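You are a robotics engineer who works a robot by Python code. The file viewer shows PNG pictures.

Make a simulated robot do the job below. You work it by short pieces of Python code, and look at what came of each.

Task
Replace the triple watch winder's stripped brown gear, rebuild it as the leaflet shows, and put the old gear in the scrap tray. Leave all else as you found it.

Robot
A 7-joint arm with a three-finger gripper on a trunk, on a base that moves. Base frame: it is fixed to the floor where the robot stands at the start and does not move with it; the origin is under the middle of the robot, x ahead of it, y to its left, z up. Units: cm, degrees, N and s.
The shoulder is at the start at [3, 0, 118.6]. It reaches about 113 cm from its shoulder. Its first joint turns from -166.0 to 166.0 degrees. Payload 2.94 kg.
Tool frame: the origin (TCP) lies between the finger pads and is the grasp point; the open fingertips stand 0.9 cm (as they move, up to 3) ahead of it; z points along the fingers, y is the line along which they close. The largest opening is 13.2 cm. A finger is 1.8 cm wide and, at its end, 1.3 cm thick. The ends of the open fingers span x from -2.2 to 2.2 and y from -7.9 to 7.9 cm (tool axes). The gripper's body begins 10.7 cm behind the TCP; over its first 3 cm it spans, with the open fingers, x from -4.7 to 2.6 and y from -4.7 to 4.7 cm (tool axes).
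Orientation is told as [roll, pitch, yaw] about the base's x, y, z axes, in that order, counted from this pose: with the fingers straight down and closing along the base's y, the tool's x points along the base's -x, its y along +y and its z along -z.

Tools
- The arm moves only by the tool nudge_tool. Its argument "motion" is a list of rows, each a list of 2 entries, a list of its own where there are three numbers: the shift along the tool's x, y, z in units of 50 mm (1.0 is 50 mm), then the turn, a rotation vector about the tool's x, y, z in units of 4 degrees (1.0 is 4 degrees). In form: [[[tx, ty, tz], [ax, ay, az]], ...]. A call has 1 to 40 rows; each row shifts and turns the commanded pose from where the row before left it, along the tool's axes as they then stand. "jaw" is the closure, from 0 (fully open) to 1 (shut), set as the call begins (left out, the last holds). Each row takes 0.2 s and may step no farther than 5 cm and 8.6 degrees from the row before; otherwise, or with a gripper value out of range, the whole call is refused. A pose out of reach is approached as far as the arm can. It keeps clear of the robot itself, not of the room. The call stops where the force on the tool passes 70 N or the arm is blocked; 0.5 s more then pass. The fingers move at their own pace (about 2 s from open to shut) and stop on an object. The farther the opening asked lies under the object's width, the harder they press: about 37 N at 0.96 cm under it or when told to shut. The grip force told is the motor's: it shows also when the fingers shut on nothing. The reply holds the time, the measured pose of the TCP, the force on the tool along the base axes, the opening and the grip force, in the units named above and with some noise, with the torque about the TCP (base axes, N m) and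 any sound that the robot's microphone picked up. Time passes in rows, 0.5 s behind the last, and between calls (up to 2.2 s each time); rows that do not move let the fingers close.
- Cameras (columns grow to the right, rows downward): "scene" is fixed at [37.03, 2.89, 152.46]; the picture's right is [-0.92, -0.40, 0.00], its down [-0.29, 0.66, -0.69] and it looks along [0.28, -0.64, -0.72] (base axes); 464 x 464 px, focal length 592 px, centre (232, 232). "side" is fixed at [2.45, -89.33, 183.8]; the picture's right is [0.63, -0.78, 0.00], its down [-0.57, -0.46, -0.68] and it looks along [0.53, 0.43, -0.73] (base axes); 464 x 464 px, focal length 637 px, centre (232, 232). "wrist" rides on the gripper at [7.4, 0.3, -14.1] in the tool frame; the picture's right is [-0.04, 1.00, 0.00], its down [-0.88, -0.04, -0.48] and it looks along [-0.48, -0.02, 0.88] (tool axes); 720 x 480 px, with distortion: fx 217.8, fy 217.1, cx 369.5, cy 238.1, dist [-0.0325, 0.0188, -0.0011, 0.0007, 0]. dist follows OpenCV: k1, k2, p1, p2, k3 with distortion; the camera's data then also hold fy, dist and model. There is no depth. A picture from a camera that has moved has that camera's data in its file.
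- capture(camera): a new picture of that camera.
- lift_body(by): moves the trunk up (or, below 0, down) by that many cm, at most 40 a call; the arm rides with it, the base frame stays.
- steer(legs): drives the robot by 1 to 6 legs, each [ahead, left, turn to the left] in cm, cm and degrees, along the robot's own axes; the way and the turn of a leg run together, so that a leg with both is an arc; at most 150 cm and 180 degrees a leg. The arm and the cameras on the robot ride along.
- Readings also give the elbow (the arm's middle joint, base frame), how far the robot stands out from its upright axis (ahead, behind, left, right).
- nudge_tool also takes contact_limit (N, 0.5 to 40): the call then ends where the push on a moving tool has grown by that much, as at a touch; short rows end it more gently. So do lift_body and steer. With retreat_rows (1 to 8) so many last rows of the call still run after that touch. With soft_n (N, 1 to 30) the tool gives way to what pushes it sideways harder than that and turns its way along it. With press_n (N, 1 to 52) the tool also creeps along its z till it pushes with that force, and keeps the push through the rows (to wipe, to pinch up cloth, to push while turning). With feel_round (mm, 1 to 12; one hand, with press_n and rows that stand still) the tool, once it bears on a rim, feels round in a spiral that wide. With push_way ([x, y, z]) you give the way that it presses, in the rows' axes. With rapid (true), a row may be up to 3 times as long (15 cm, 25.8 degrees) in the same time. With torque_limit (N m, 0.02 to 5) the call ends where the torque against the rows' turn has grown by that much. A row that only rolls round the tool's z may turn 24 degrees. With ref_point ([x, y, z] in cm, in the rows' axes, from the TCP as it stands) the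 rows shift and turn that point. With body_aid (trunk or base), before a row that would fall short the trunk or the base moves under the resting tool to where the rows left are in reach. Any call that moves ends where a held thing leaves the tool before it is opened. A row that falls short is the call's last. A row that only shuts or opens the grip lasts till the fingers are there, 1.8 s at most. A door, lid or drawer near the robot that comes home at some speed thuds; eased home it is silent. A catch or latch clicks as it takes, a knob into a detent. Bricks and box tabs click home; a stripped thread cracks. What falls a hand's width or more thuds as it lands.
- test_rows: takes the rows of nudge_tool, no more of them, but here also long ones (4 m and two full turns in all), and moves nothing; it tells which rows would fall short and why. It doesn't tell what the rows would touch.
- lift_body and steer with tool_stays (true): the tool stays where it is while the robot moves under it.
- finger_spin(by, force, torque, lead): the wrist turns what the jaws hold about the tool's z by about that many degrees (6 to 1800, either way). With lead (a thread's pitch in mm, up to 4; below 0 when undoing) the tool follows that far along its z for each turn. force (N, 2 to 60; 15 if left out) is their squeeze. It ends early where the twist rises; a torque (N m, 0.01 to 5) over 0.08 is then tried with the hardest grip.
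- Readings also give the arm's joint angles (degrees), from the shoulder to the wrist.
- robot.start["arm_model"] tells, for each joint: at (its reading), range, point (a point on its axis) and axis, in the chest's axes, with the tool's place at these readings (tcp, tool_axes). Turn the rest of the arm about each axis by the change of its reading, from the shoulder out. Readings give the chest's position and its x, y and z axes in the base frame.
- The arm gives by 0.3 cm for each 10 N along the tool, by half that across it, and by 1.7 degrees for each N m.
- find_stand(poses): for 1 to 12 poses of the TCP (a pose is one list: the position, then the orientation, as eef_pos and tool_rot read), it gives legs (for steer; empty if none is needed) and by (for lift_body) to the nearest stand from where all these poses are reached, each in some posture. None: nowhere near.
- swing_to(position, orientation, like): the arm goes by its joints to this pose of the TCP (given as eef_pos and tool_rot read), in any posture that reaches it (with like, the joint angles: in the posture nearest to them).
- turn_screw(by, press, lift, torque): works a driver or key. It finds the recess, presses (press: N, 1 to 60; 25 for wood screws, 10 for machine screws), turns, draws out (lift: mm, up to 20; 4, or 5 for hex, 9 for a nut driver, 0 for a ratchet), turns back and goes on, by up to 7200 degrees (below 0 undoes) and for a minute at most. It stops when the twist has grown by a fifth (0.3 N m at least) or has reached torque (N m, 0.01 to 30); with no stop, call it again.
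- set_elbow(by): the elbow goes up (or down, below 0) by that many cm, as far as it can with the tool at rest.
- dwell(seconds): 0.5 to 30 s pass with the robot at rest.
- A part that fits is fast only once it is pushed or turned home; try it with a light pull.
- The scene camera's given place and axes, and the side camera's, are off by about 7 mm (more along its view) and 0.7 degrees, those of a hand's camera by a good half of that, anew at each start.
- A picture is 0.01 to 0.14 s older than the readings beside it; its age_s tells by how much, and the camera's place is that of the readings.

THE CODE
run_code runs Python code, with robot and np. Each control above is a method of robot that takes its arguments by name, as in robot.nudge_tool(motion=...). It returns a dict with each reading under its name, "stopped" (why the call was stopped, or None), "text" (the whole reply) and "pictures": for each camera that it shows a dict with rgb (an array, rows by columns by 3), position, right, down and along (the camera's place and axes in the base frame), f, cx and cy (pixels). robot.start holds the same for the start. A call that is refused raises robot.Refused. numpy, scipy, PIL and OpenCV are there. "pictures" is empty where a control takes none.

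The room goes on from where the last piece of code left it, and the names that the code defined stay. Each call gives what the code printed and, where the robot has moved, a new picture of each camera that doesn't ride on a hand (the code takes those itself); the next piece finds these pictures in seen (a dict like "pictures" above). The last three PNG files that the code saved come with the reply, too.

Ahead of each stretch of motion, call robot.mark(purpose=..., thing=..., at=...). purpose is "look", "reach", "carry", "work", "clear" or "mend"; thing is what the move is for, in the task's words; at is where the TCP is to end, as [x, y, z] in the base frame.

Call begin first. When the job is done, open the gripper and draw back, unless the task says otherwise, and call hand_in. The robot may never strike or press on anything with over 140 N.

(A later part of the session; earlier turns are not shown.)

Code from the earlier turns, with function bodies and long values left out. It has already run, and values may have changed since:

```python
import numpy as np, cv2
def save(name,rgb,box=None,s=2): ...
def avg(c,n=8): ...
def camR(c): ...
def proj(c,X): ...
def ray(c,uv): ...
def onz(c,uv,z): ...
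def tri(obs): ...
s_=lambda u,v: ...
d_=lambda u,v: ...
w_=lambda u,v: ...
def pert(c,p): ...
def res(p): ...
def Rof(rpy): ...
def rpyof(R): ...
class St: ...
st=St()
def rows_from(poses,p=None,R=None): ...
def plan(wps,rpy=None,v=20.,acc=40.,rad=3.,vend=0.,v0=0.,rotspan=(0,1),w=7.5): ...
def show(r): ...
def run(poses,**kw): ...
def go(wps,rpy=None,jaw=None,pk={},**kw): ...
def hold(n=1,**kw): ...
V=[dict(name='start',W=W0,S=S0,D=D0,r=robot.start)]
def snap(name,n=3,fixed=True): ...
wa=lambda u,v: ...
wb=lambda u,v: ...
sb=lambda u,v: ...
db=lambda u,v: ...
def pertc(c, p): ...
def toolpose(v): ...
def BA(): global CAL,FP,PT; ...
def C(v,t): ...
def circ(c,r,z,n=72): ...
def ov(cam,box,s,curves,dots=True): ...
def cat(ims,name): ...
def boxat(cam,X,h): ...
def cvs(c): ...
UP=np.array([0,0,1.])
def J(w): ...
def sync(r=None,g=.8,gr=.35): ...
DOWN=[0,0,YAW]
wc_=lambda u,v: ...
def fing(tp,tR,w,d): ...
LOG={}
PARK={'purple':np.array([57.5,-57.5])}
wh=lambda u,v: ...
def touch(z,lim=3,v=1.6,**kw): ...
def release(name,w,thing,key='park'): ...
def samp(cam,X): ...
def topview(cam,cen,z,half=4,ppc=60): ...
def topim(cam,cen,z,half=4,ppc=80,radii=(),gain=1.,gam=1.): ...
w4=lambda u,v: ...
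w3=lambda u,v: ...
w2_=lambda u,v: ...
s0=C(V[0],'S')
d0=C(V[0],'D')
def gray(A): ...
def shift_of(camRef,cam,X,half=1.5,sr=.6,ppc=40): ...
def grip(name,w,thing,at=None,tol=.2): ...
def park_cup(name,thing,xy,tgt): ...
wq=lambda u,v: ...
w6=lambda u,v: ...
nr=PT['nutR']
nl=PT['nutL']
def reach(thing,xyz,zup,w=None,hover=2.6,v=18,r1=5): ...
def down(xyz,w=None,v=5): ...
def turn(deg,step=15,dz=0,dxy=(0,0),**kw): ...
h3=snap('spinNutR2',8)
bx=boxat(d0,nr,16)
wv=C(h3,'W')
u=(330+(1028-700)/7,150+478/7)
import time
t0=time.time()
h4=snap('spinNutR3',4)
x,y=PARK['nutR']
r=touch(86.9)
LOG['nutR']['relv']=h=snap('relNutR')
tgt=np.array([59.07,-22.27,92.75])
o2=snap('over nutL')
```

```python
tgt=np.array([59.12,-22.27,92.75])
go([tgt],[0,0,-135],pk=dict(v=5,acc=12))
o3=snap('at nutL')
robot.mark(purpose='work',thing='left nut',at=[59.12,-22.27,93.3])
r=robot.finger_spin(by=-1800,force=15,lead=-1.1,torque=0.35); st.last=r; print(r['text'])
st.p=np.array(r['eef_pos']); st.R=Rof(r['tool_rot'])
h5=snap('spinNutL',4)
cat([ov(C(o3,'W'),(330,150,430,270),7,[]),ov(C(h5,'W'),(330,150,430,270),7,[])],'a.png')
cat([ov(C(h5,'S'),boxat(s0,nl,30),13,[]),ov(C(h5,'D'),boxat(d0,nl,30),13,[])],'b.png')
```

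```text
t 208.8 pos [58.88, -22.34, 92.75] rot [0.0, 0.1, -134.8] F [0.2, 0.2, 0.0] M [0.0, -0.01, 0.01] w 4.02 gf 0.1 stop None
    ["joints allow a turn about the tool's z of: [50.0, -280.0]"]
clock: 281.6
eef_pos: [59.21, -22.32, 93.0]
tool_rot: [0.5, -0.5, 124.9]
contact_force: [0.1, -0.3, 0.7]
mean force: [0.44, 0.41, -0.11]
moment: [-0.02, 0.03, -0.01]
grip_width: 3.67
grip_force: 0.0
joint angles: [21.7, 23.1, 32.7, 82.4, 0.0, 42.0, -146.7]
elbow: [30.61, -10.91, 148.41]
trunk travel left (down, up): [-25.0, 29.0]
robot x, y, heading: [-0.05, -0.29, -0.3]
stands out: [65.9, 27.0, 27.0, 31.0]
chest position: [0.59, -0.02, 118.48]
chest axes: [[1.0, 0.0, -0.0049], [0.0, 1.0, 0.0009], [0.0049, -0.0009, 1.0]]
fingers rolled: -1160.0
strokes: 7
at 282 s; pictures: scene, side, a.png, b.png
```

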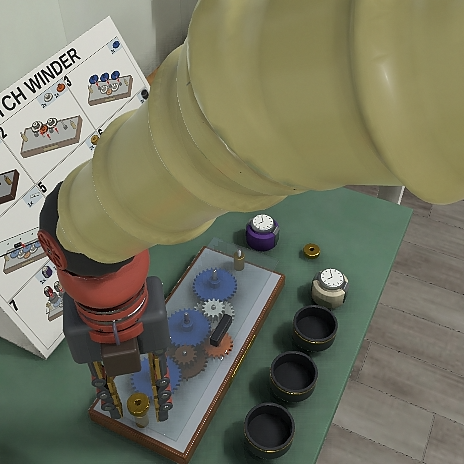

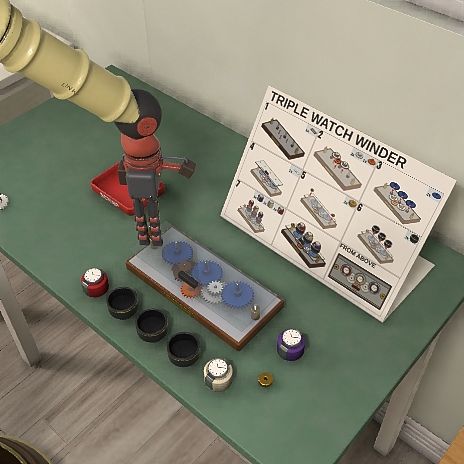

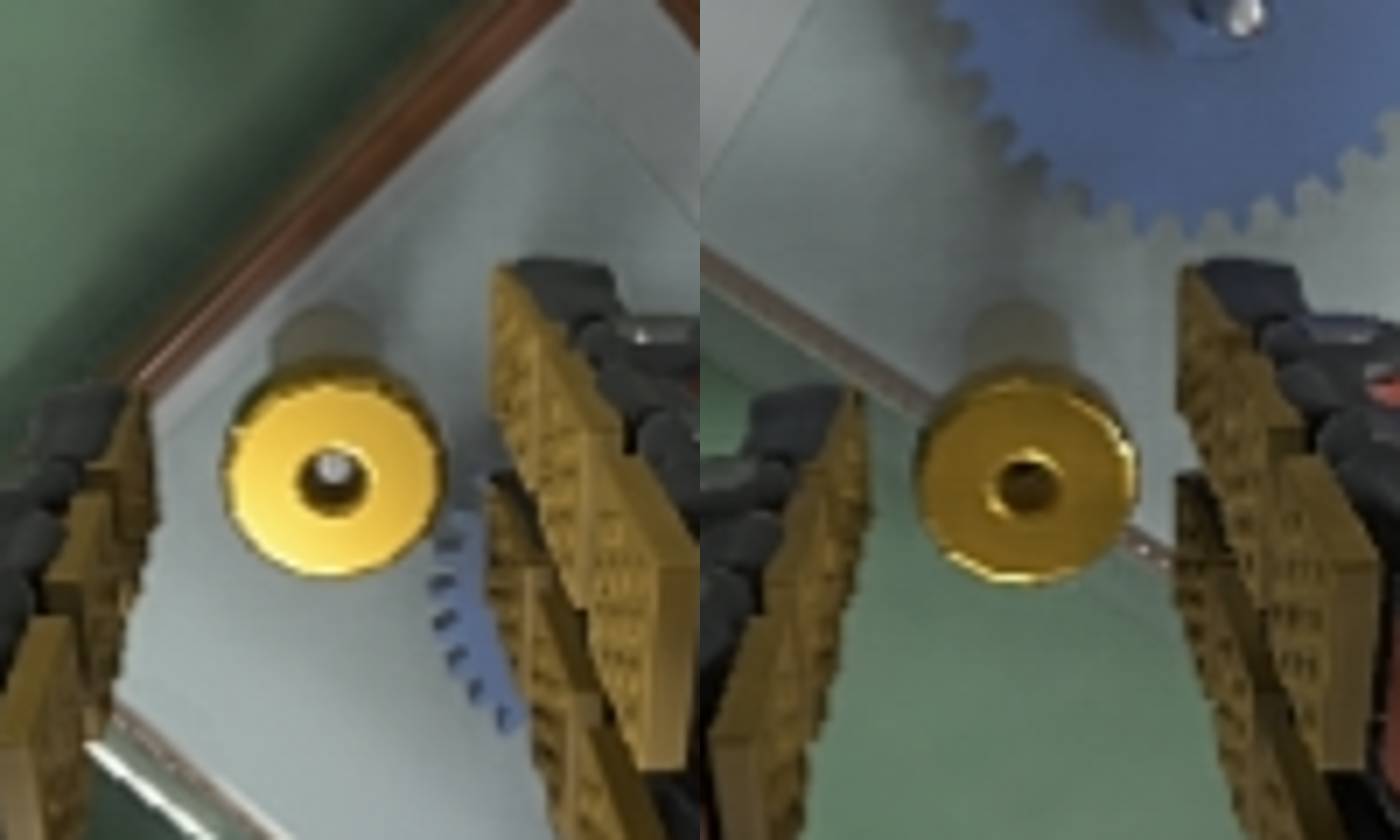

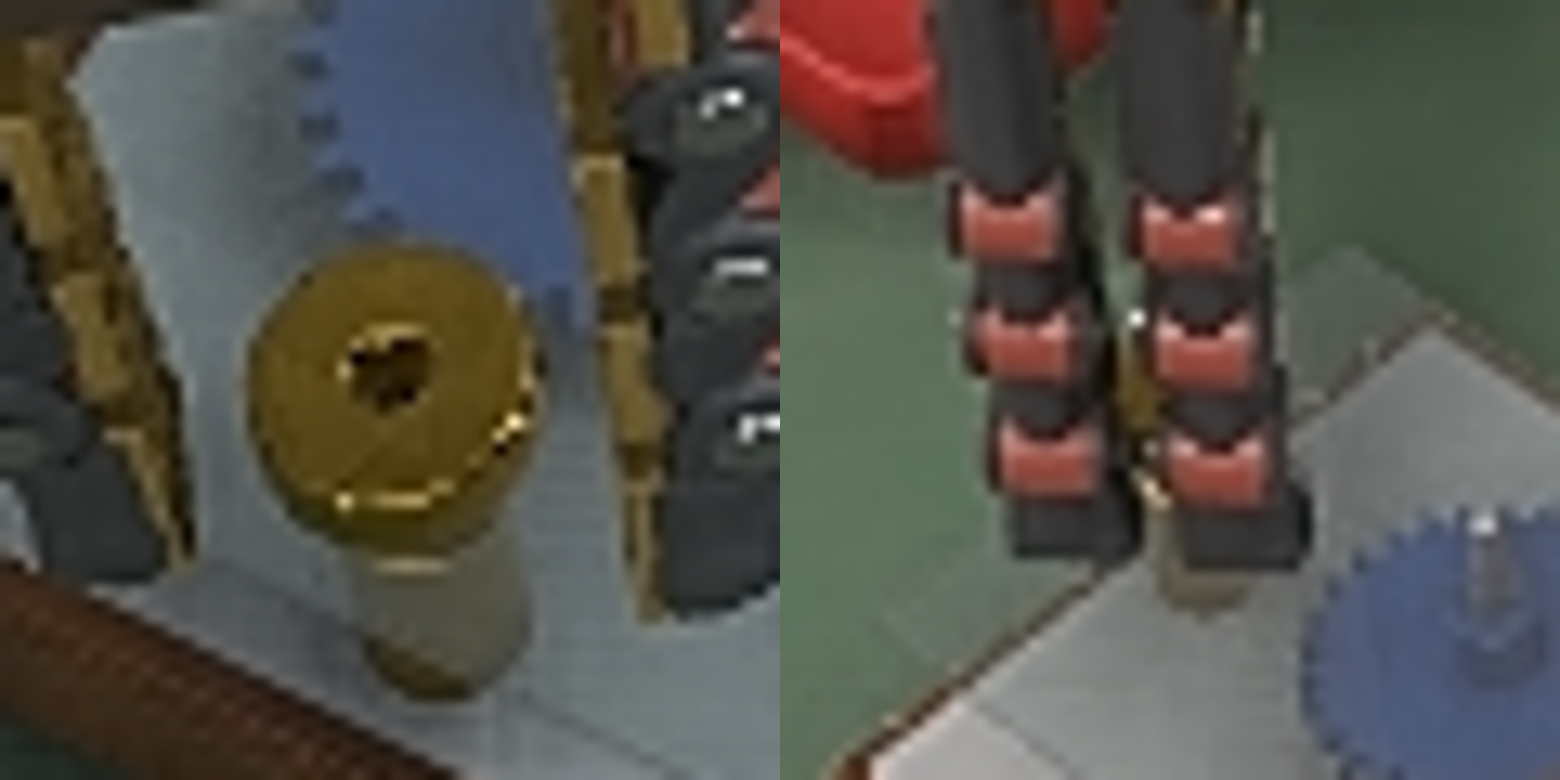

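```python
robot.mark(purpose='work',thing='left nut',at=[59.15,-22.3,93.6])
r=robot.finger_spin(by=-900,force=15,lead=-1.1); st.last=r; print(r['text'])
st.p=np.array(r['eef_pos']); st.R=Rof(r['tool_rot'])
h6=snap('spinNutL2',4)
cat([ov(C(h5,'W'),(330,150,430,270),7,[]),ov(C(h6,'W'),(330,150,430,270),7,[])],'a.png')
cat([ov(C(h6,'S'),boxat(s0,nl,30),13,[]),ov(C(h6,'D'),boxat(d0,nl,30),13,[])],'b.png')
```

```text
clock: 309.7
eef_pos: [59.28, -22.35, 93.59]
tool_rot: [0.6, -0.5, 124.9]
contact_force: [0.0, 0.4, -0.5]
moment: [-0.02, -0.01, 0.02]
grip_width: 2.43
grip_force: 36.3
joint angles: [21.7, 23.0, 32.4, 82.4, -0.4, 42.5, -146.3]
elbow: [30.54, -10.81, 148.56]
trunk travel left (down, up): [-25.0, 29.0]
robot x, y, heading: [-0.05, -0.29, -0.3]
stands out: [66.0, 27.0, 27.0, 31.0]
chest position: [0.6, -0.02, 118.48]
chest axes: [[1.0, 0.0, -0.005], [0.0, 1.0, 0.0009], [0.005, -0.0009, 1.0]]
fingers rolled: -360.0
strokes: 3
stopped: it has come off its thread and is still held
at 310 s; pictures: scene, side, a.png, b.png
```

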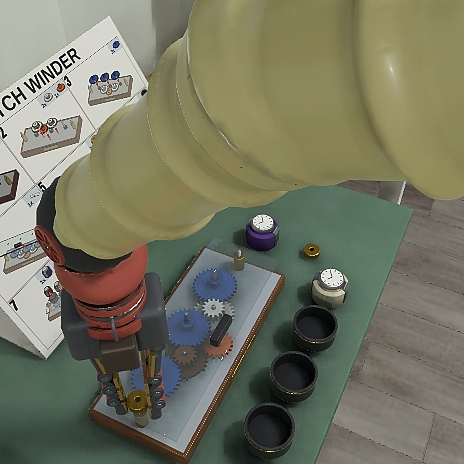

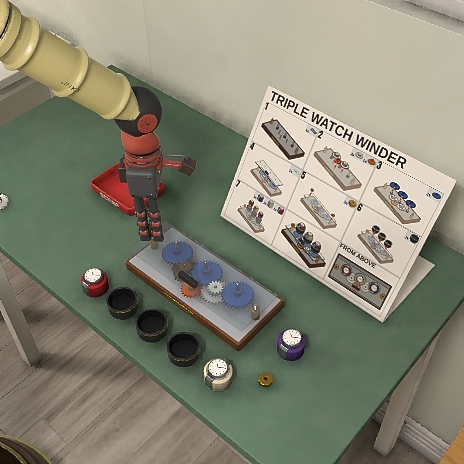

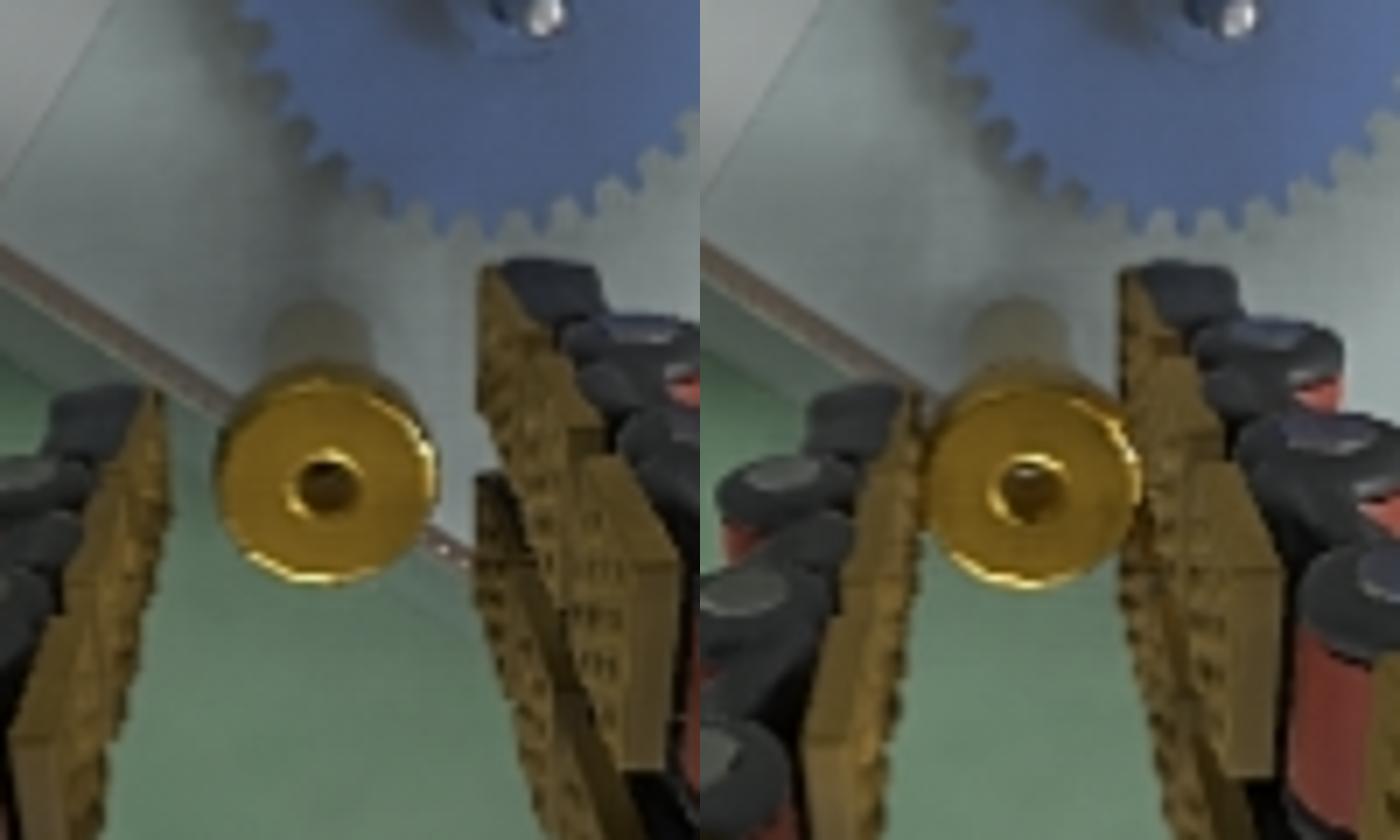

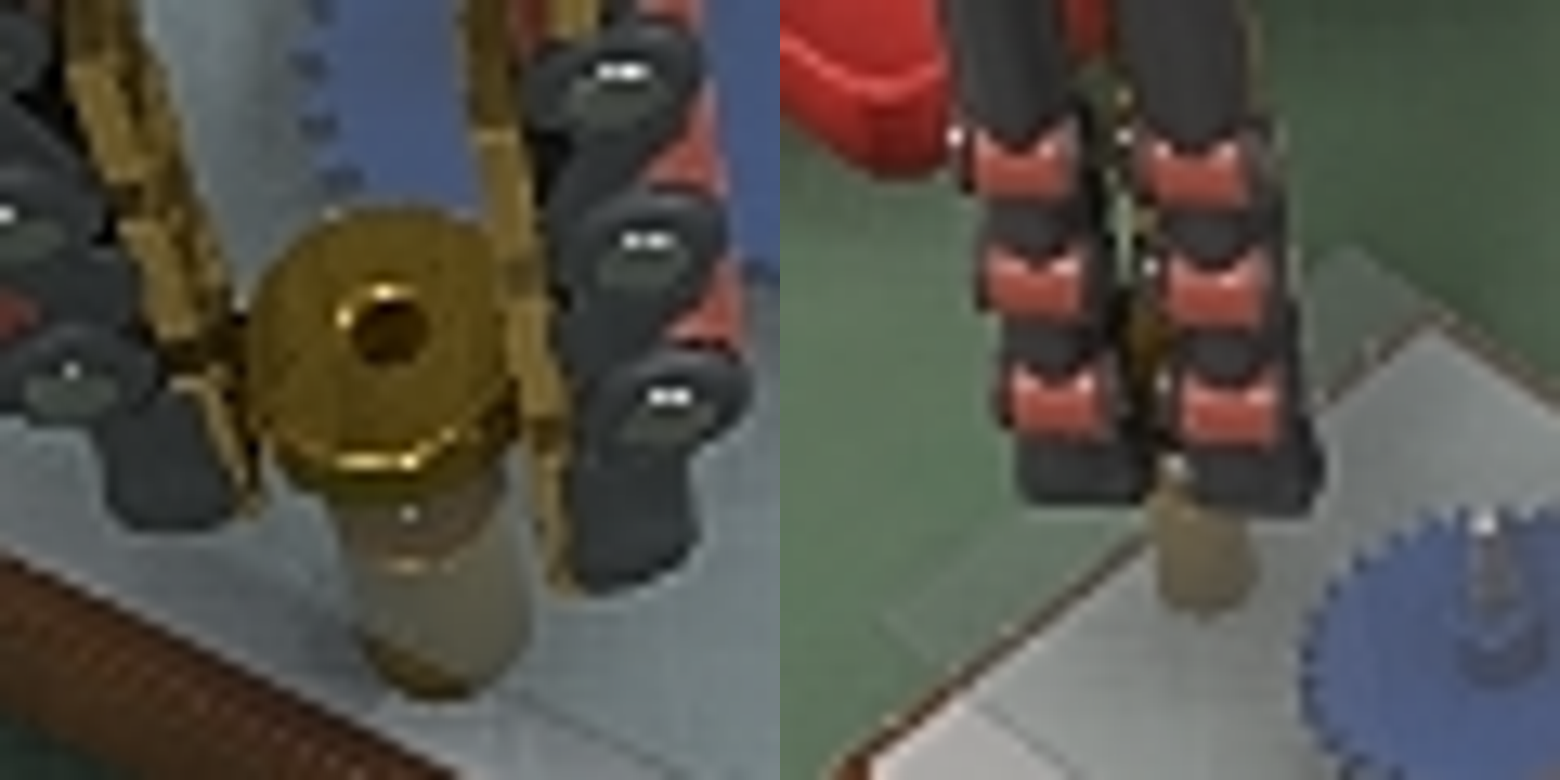

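```python
LOG['nutL']=dict(off=np.array(st.last['eef_pos']),offv=h6)
x,y=PARK['nutL']=np.array([69.3,-17.5])
robot.mark(purpose='carry',thing='left nut',at=[x,y,87.2])
go([[st.p[0],st.p[1],96.6],[x,y,96.0],[x,y,88.0]],[0,0,10],pk=dict(v=14,acc=25,rad=[1.6,4],vend=2,rotspan=(.06,.85),w=8))
r=touch(86.6); assert r['stopped']
release('nutL',3.6,'left nut'); LOG['nutL']['relv']=h=snap('relNutL')
ov(C(h,'W'),(200,0,720,300),3,[]).save('a.png')
tgt=np.array([54.65,-35.45,92.4])
robot.mark(purpose='reach',thing='glass cover',at=list(tgt))
go([[st.p[0],st.p[1],96.2],[tgt[0],tgt[1],96.6],tgt+UP*2.8],DOWN,pk=dict(v=18,acc=25,rad=[4,2],rotspan=(.12,.93),w=8))
sync(g=.6); o4=snap('over handle',5)
ov(C(o4,'W'),(270,0,520,280),5,[]).save('b.png')
```

```text
t 314.0 pos [69.4, -17.36, 87.91] rot [-0.1, -0.1, 10.3] F [-0.6, 0.5, -0.3] M [-0.03, 0.01, -0.02] w 2.43 gf 36.5 stop None
    ["joints allow a turn about the tool's z of: [190.0, -140.0]"]
t 315.6 pos [69.33, -17.45, 86.96] rot [-0.1, -0.1, 10.3] F [-0.4, 1.1, -0.1] M [0.01, 0.0, -0.02] w 2.43 gf 36.6 stop stopped in row 5: the force on the tool changed by as much as was asked; the commanded pose now lies on the row's line, as far along as the tool got
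    ["joints allow a turn about the tool's z of: [190.0, -140.0]", "stopped in row 5: the force on the tool changed by as much as was asked; the commanded pose now lies on the row's line, as far along as the tool got"]
t 316.4 pos [69.35, -17.57, 87.04] rot [-0.1, -0.1, 10.3] F [0.0, 0.6, 0.2] M [0.02, 0.01, 0.02] w 3.55 gf 0.0 stop None
    ['mean force: [0.16, 0.11, -0.04]', "joints allow a turn about the tool's z of: [190.0, -140.0]"]
t 320.6 pos [54.57, -35.47, 95.22] rot [-0.2, 0.1, -92.6] F [0.5, -0.6, -0.3] M [0.02, -0.02, 0.02] w 3.55 gf 0.1 stop None
    ["joints allow a turn about the tool's z of: [110.0, -230.0]"]
at 321 s; pictures: scene, side, a.png, b.png
```

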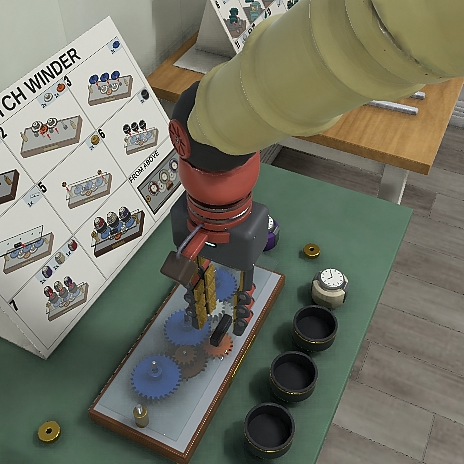

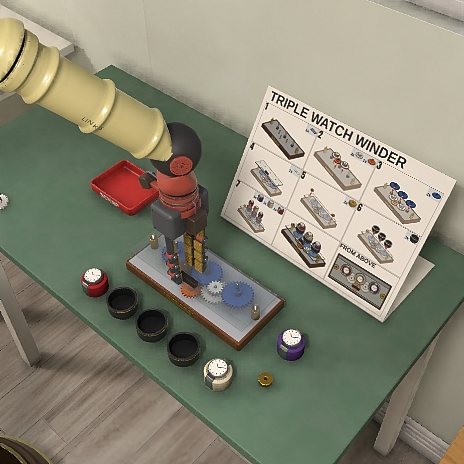

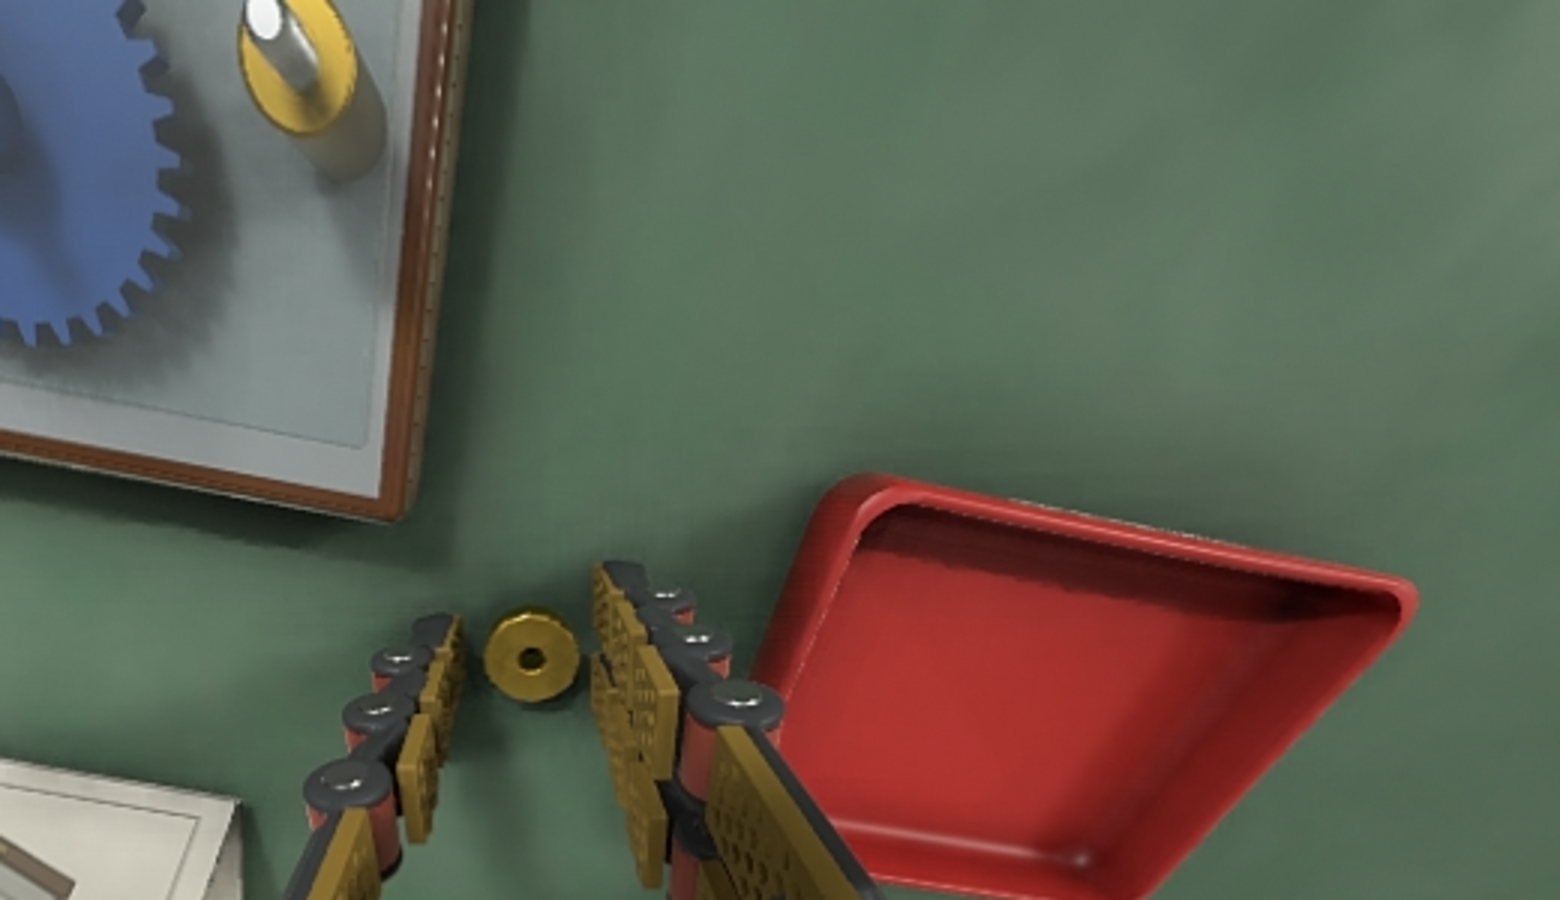

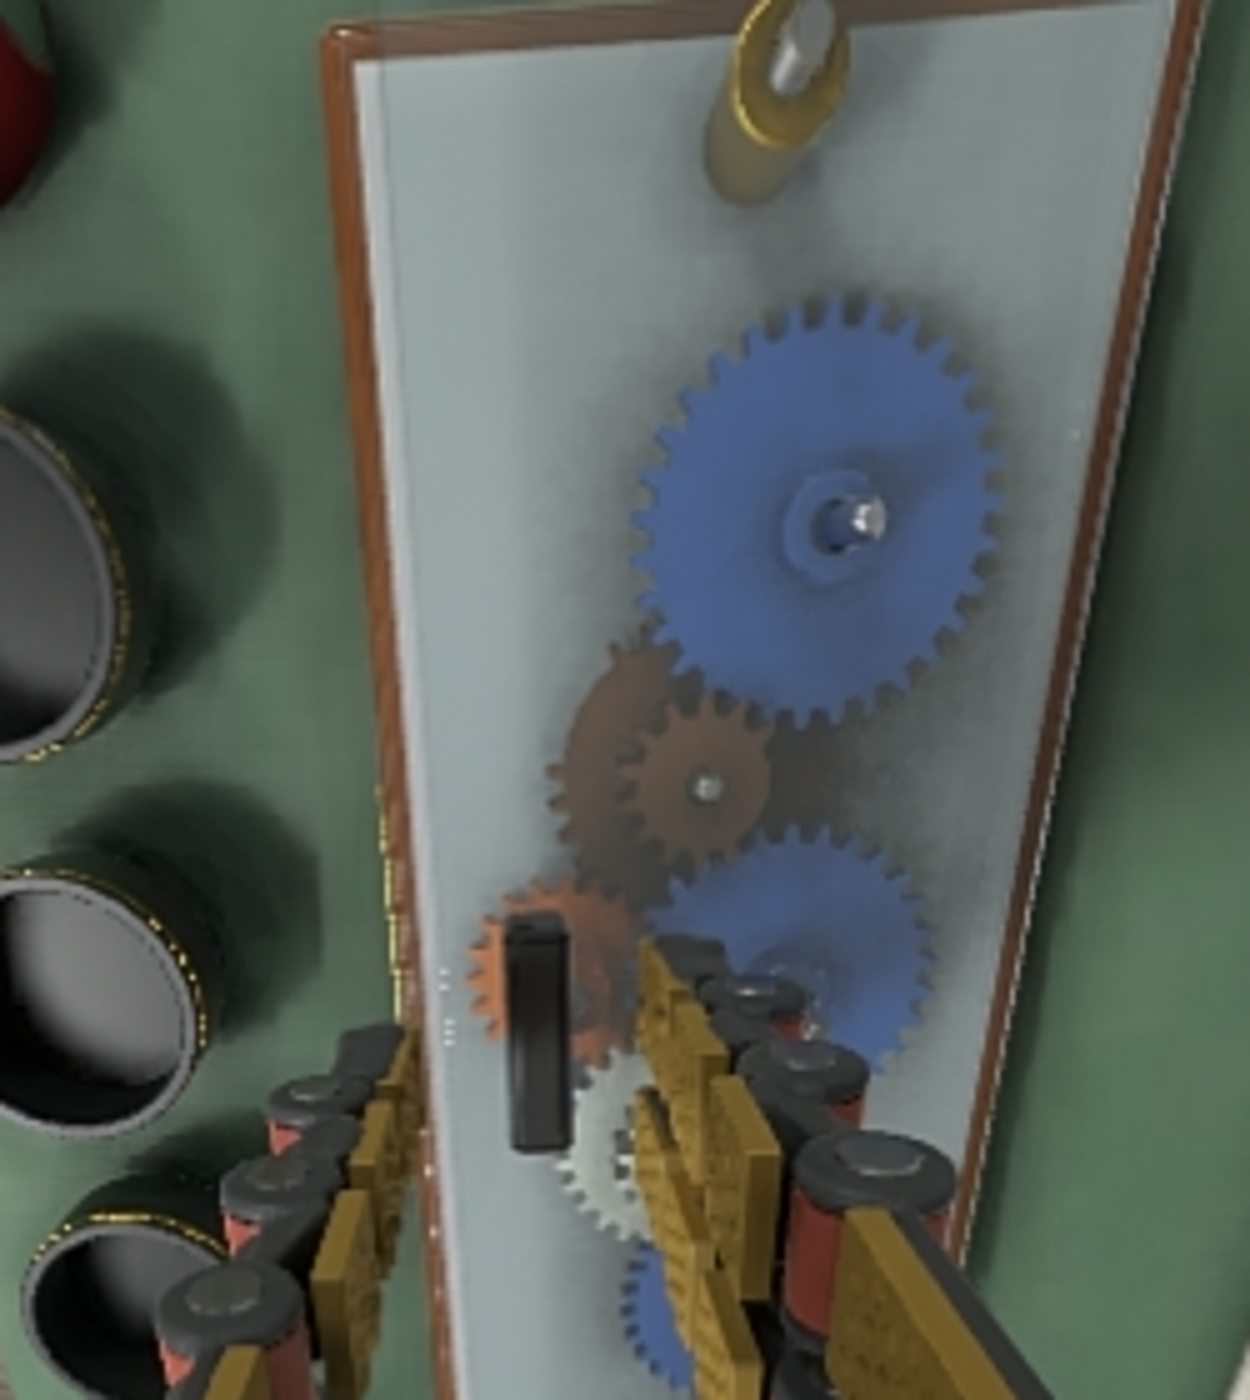

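```python
ZT=83.5
oW=C(o4,'W'); wo=lambda u,v:np.array([270+u/5,v/5])
print('handle',[onz(oW,wo(*u),90.72) for u in [(506,935),(569,935),(512,1150),(571,1150)]])
print('plateFL',onz(oW,wo(354,63),86.27),'pinL',onz(oW,wo(707,789),88.5),'shaftL',onz(oW,wo(868,517),90.5))
for k in ['plateFL','plateBL','plateBR','plateFR']:
    print(k,shift_of(C(V[0],'S'),C(o4,'S'),PT[k],half=1),shift_of(C(V[0],'D'),C(o4,'D'),PT[k],half=1))
hW=C(h,'W'); wt=lambda u,v:np.array([200+u/3,v/3])
print('tray',tri([(hW,wt(890,490)),(d0,np.array((328,528))/2.5)]),[onz(hW,wt(*u),86.0) for u in [(880,480),(1415,590)]],onz(hW,wt(835,490),83.8))
w0=C(V[0],'W')
print('spare',tri([(w0,np.array((620+510/12,205+353/12))),(d0,np.array((0.5,198.5)))]),onz(w0,(620+510/12,205+353/12),85.6))
cat([topim(oW,[54.65,-35.45],90.72,3,110,[]),ov(d0,(0,185,30,215),22,[])],'a.png')
```

```text
handle [array([ 54.24, -33.33,  90.72]), array([ 55.3 , -33.42,  90.72]), array([ 54.02, -37.41,  90.72]), array([ 55.12, -37.5 ,  90.72])]
plateFL [ 52.92 -20.87  86.27] pinL [ 57.99 -31.59  88.5 ] shaftL [ 59.99 -27.67  90.5 ]
plateFL (array([-0.01, -0.01], dtype=float32), 0.9685344099998474) (array([-0.  , -0.02], dtype=float32), 0.948283851146698)
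plateBL (array([-0.,  0.], dtype=float32), 0.9702779054641724) (array([-0.01, -0.23], dtype=float32), 0.04859132692217827)
plateBR (array([-0.49,  0.58], dtype=float32), 0.2588329315185547) (array([ 0.07, -0.  ], dtype=float32), 0.989281177520752)
plateFR (array([ 0.09, -0.04], dtype=float32), 0.9505621790885925) (array([ 0.08, -0.05], dtype=float32), 0.9816819429397583)
tray (array([ 63.84, -10.33,  85.49]), [[-3.7, 0.5], [-0.9, -0.5]]) [array([ 63.56, -10.69,  86.  ]), array([64.31,  2.49, 86.  ])] [ 64.13 -10.5   83.8 ]
spare (array([46.4 , 11.42, 89.03]), [[-2.1, 2.9], [-2.3, 1.5]]) [47.8  16.48 85.6 ]
at 321 s; pictures: a.png
```

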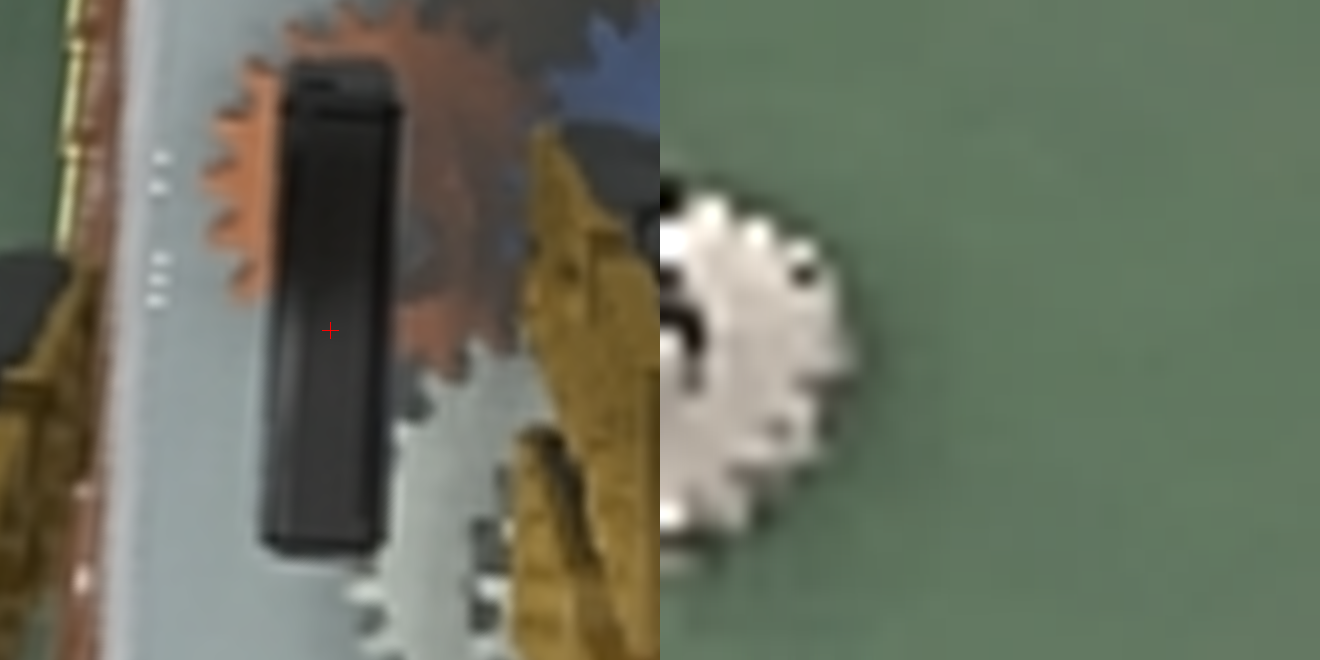

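```python
YAW=-92.6; DOWN=[0,0,YAW]
tgt=np.array([54.66,-35.42,92.42])
down(tgt,2.6)
r=grip('glass',0.0,'glass cover',tgt,tol=.15); assert .7<r['grip_width']<1.4
x,y=PARK['glass']=np.array([53.5,-2.2])
robot.mark(purpose='carry',thing='glass cover',at=[x,y,87.0])
r=go([st.p+UP*2.6],pk=dict(v=1.8,acc=6),contact_limit=8)
h=snap('liftGlass',5); g=LOG['glass']['gv']
cat([ov(C(g,'W'),(300,0,540,280),3.5,[]),ov(C(h,'W'),(300,0,540,280),3.5,[])],'a.png')
cat([ov(C(h,'S'),(80,215,300,464),4,[]),ov(C(h,'D'),(115,205,295,360),5,[])],'b.png')
```

```text
t 321.8 pos [54.59, -35.57, 92.52] rot [0.2, 0.0, -92.6] F [-0.6, 0.9, 2.2] M [0.01, -0.02, 0.04] w 2.54 gf 0.2 stop None
    ["joints allow a turn about the tool's z of: [110.0, -230.0]"]
t 322.9 pos [54.74, -35.46, 92.44] rot [0.6, -0.1, -92.6] F [0.9, -0.2, 4.4] M [0.41, -0.23, 0.0] w 1.2 gf 33.5 stop None
    ['mean force: [0.47, 0.02, 3.05]', "joints allow a turn about the tool's z of: [110.0, -230.0]"]
t 325.0 pos [54.64, -35.48, 94.88] rot [0.1, 0.1, -92.6] F [0.2, 0.1, -1.4] M [0.04, 0.04, -0.01] w 1.2 gf 37.4 stop None
    ["joints allow a turn about the tool's z of: [110.0, -230.0]"]
at 325 s; pictures: scene, side, a.png, b.png
```

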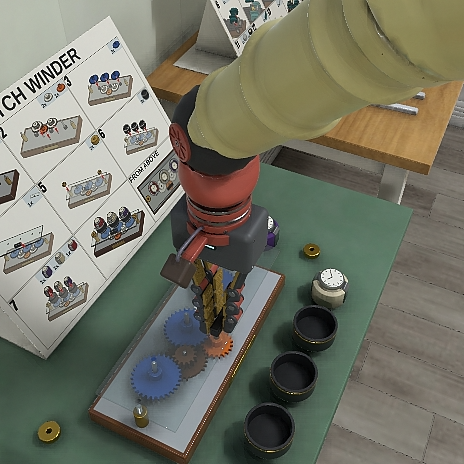

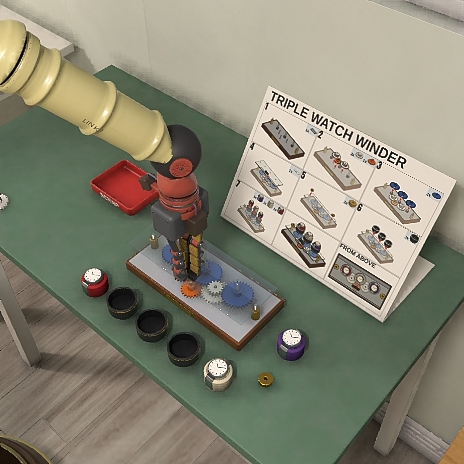

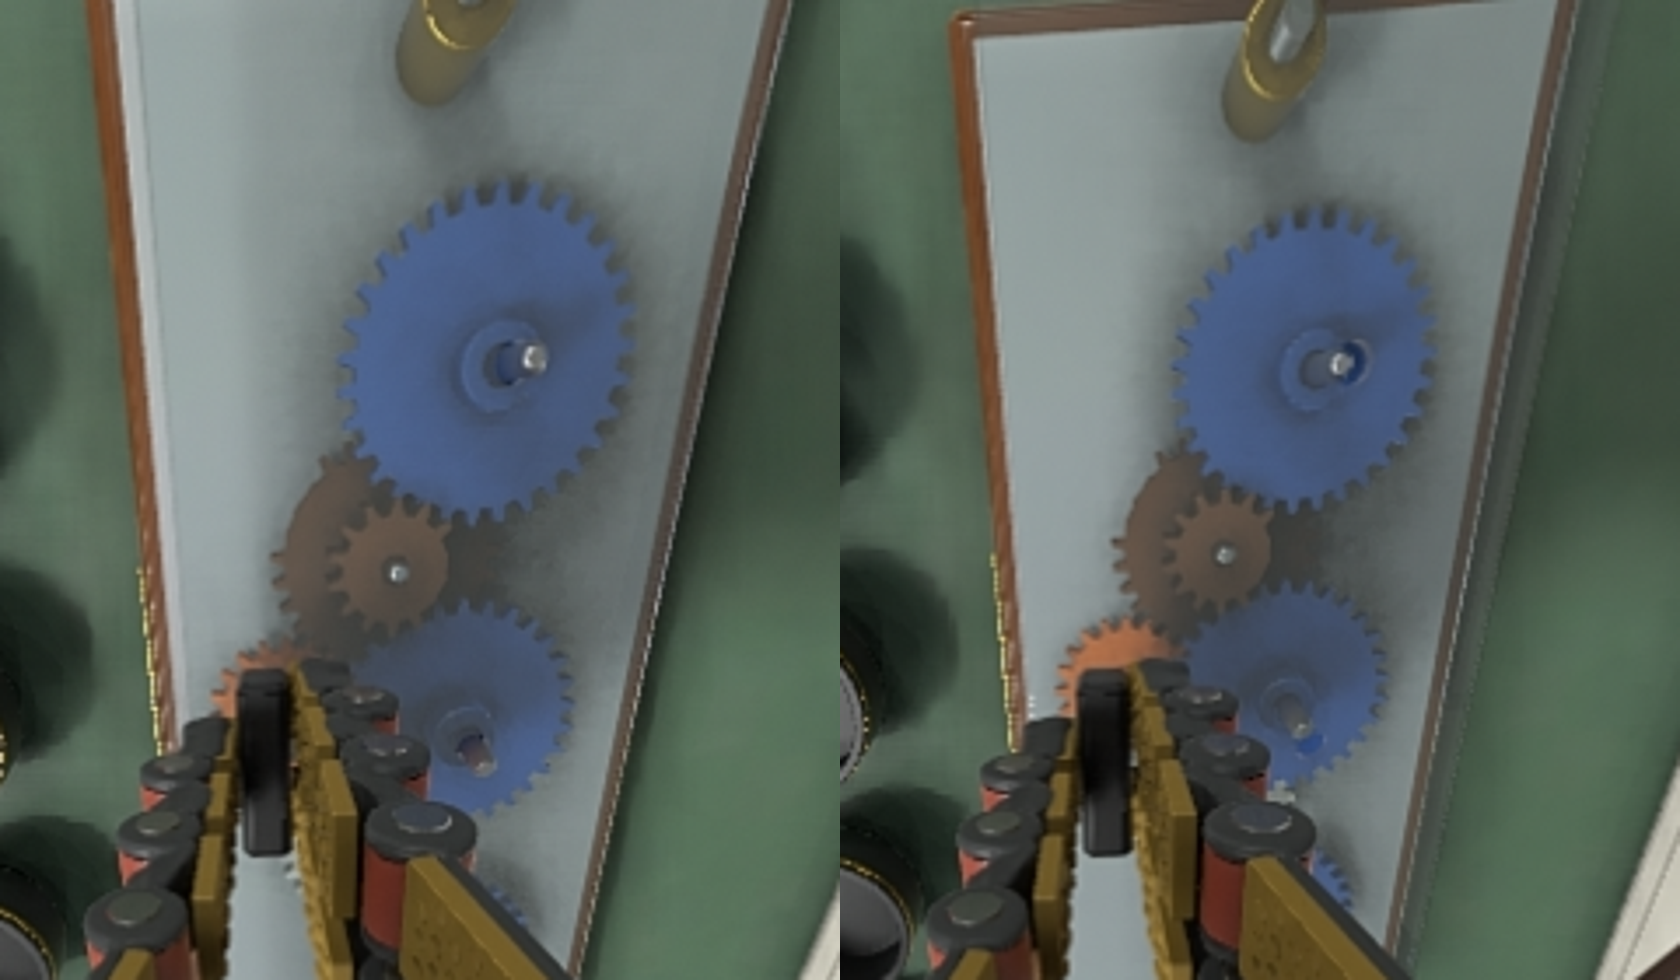

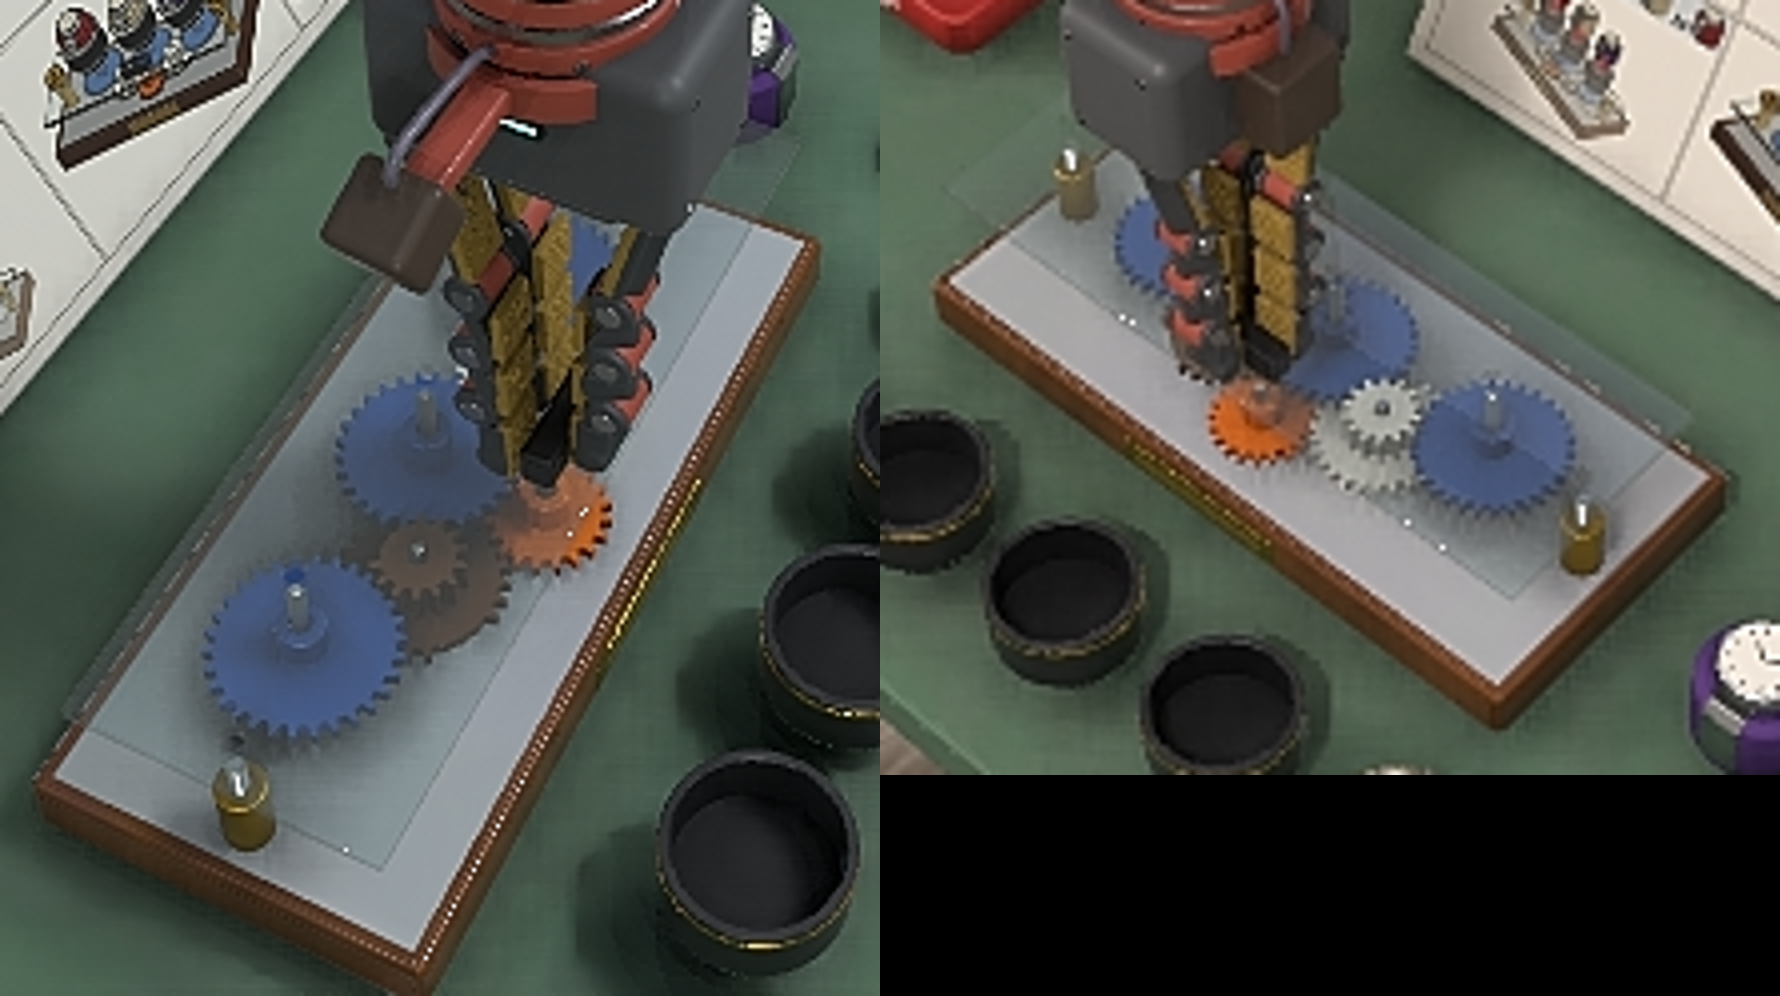

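```python
LOG['glass']['liftv']=h
sync(g=.6)
go([[st.p[0],st.p[1],96.4],[x,y,96.4],[x,y,88.1]],DOWN,pk=dict(v=14,acc=20,rad=[1.5,3.5],vend=1.5))
r=touch(86.5,lim=2.5,v=1.2); assert r['stopped']
h=snap('setGlass',4)
ov(C(h,'W'),(200,0,720,330),3,[]).save('a.png')
ov(C(h,'D'),(0,130,200,310),5,[]).save('b.png')
```

```text
t 329.6 pos [53.59, -2.08, 88.06] rot [0.1, 0.0, -92.5] F [-0.1, -0.4, -2.8] M [-0.01, 0.05, -0.01] w 1.2 gf 36.8 stop None
    ["joints allow a turn about the tool's z of: [80.0, -260.0]"]
t 331.0 pos [53.52, -2.04, 87.47] rot [0.0, 0.0, -92.5] F [0.7, 0.2, -0.7] M [-0.01, 0.05, 0.04] w 1.2 gf 36.7 stop stopped in row 5: the force on the tool changed by as much as was asked; the commanded pose now lies on the row's line, as far along as the tool got
    ["joints allow a turn about the tool's z of: [80.0, -260.0]", "stopped in row 5: the force on the tool changed by as much as was asked; the commanded pose now lies on the row's line, as far along as the tool got"]
at 331 s; pictures: scene, side, a.png, b.png
```

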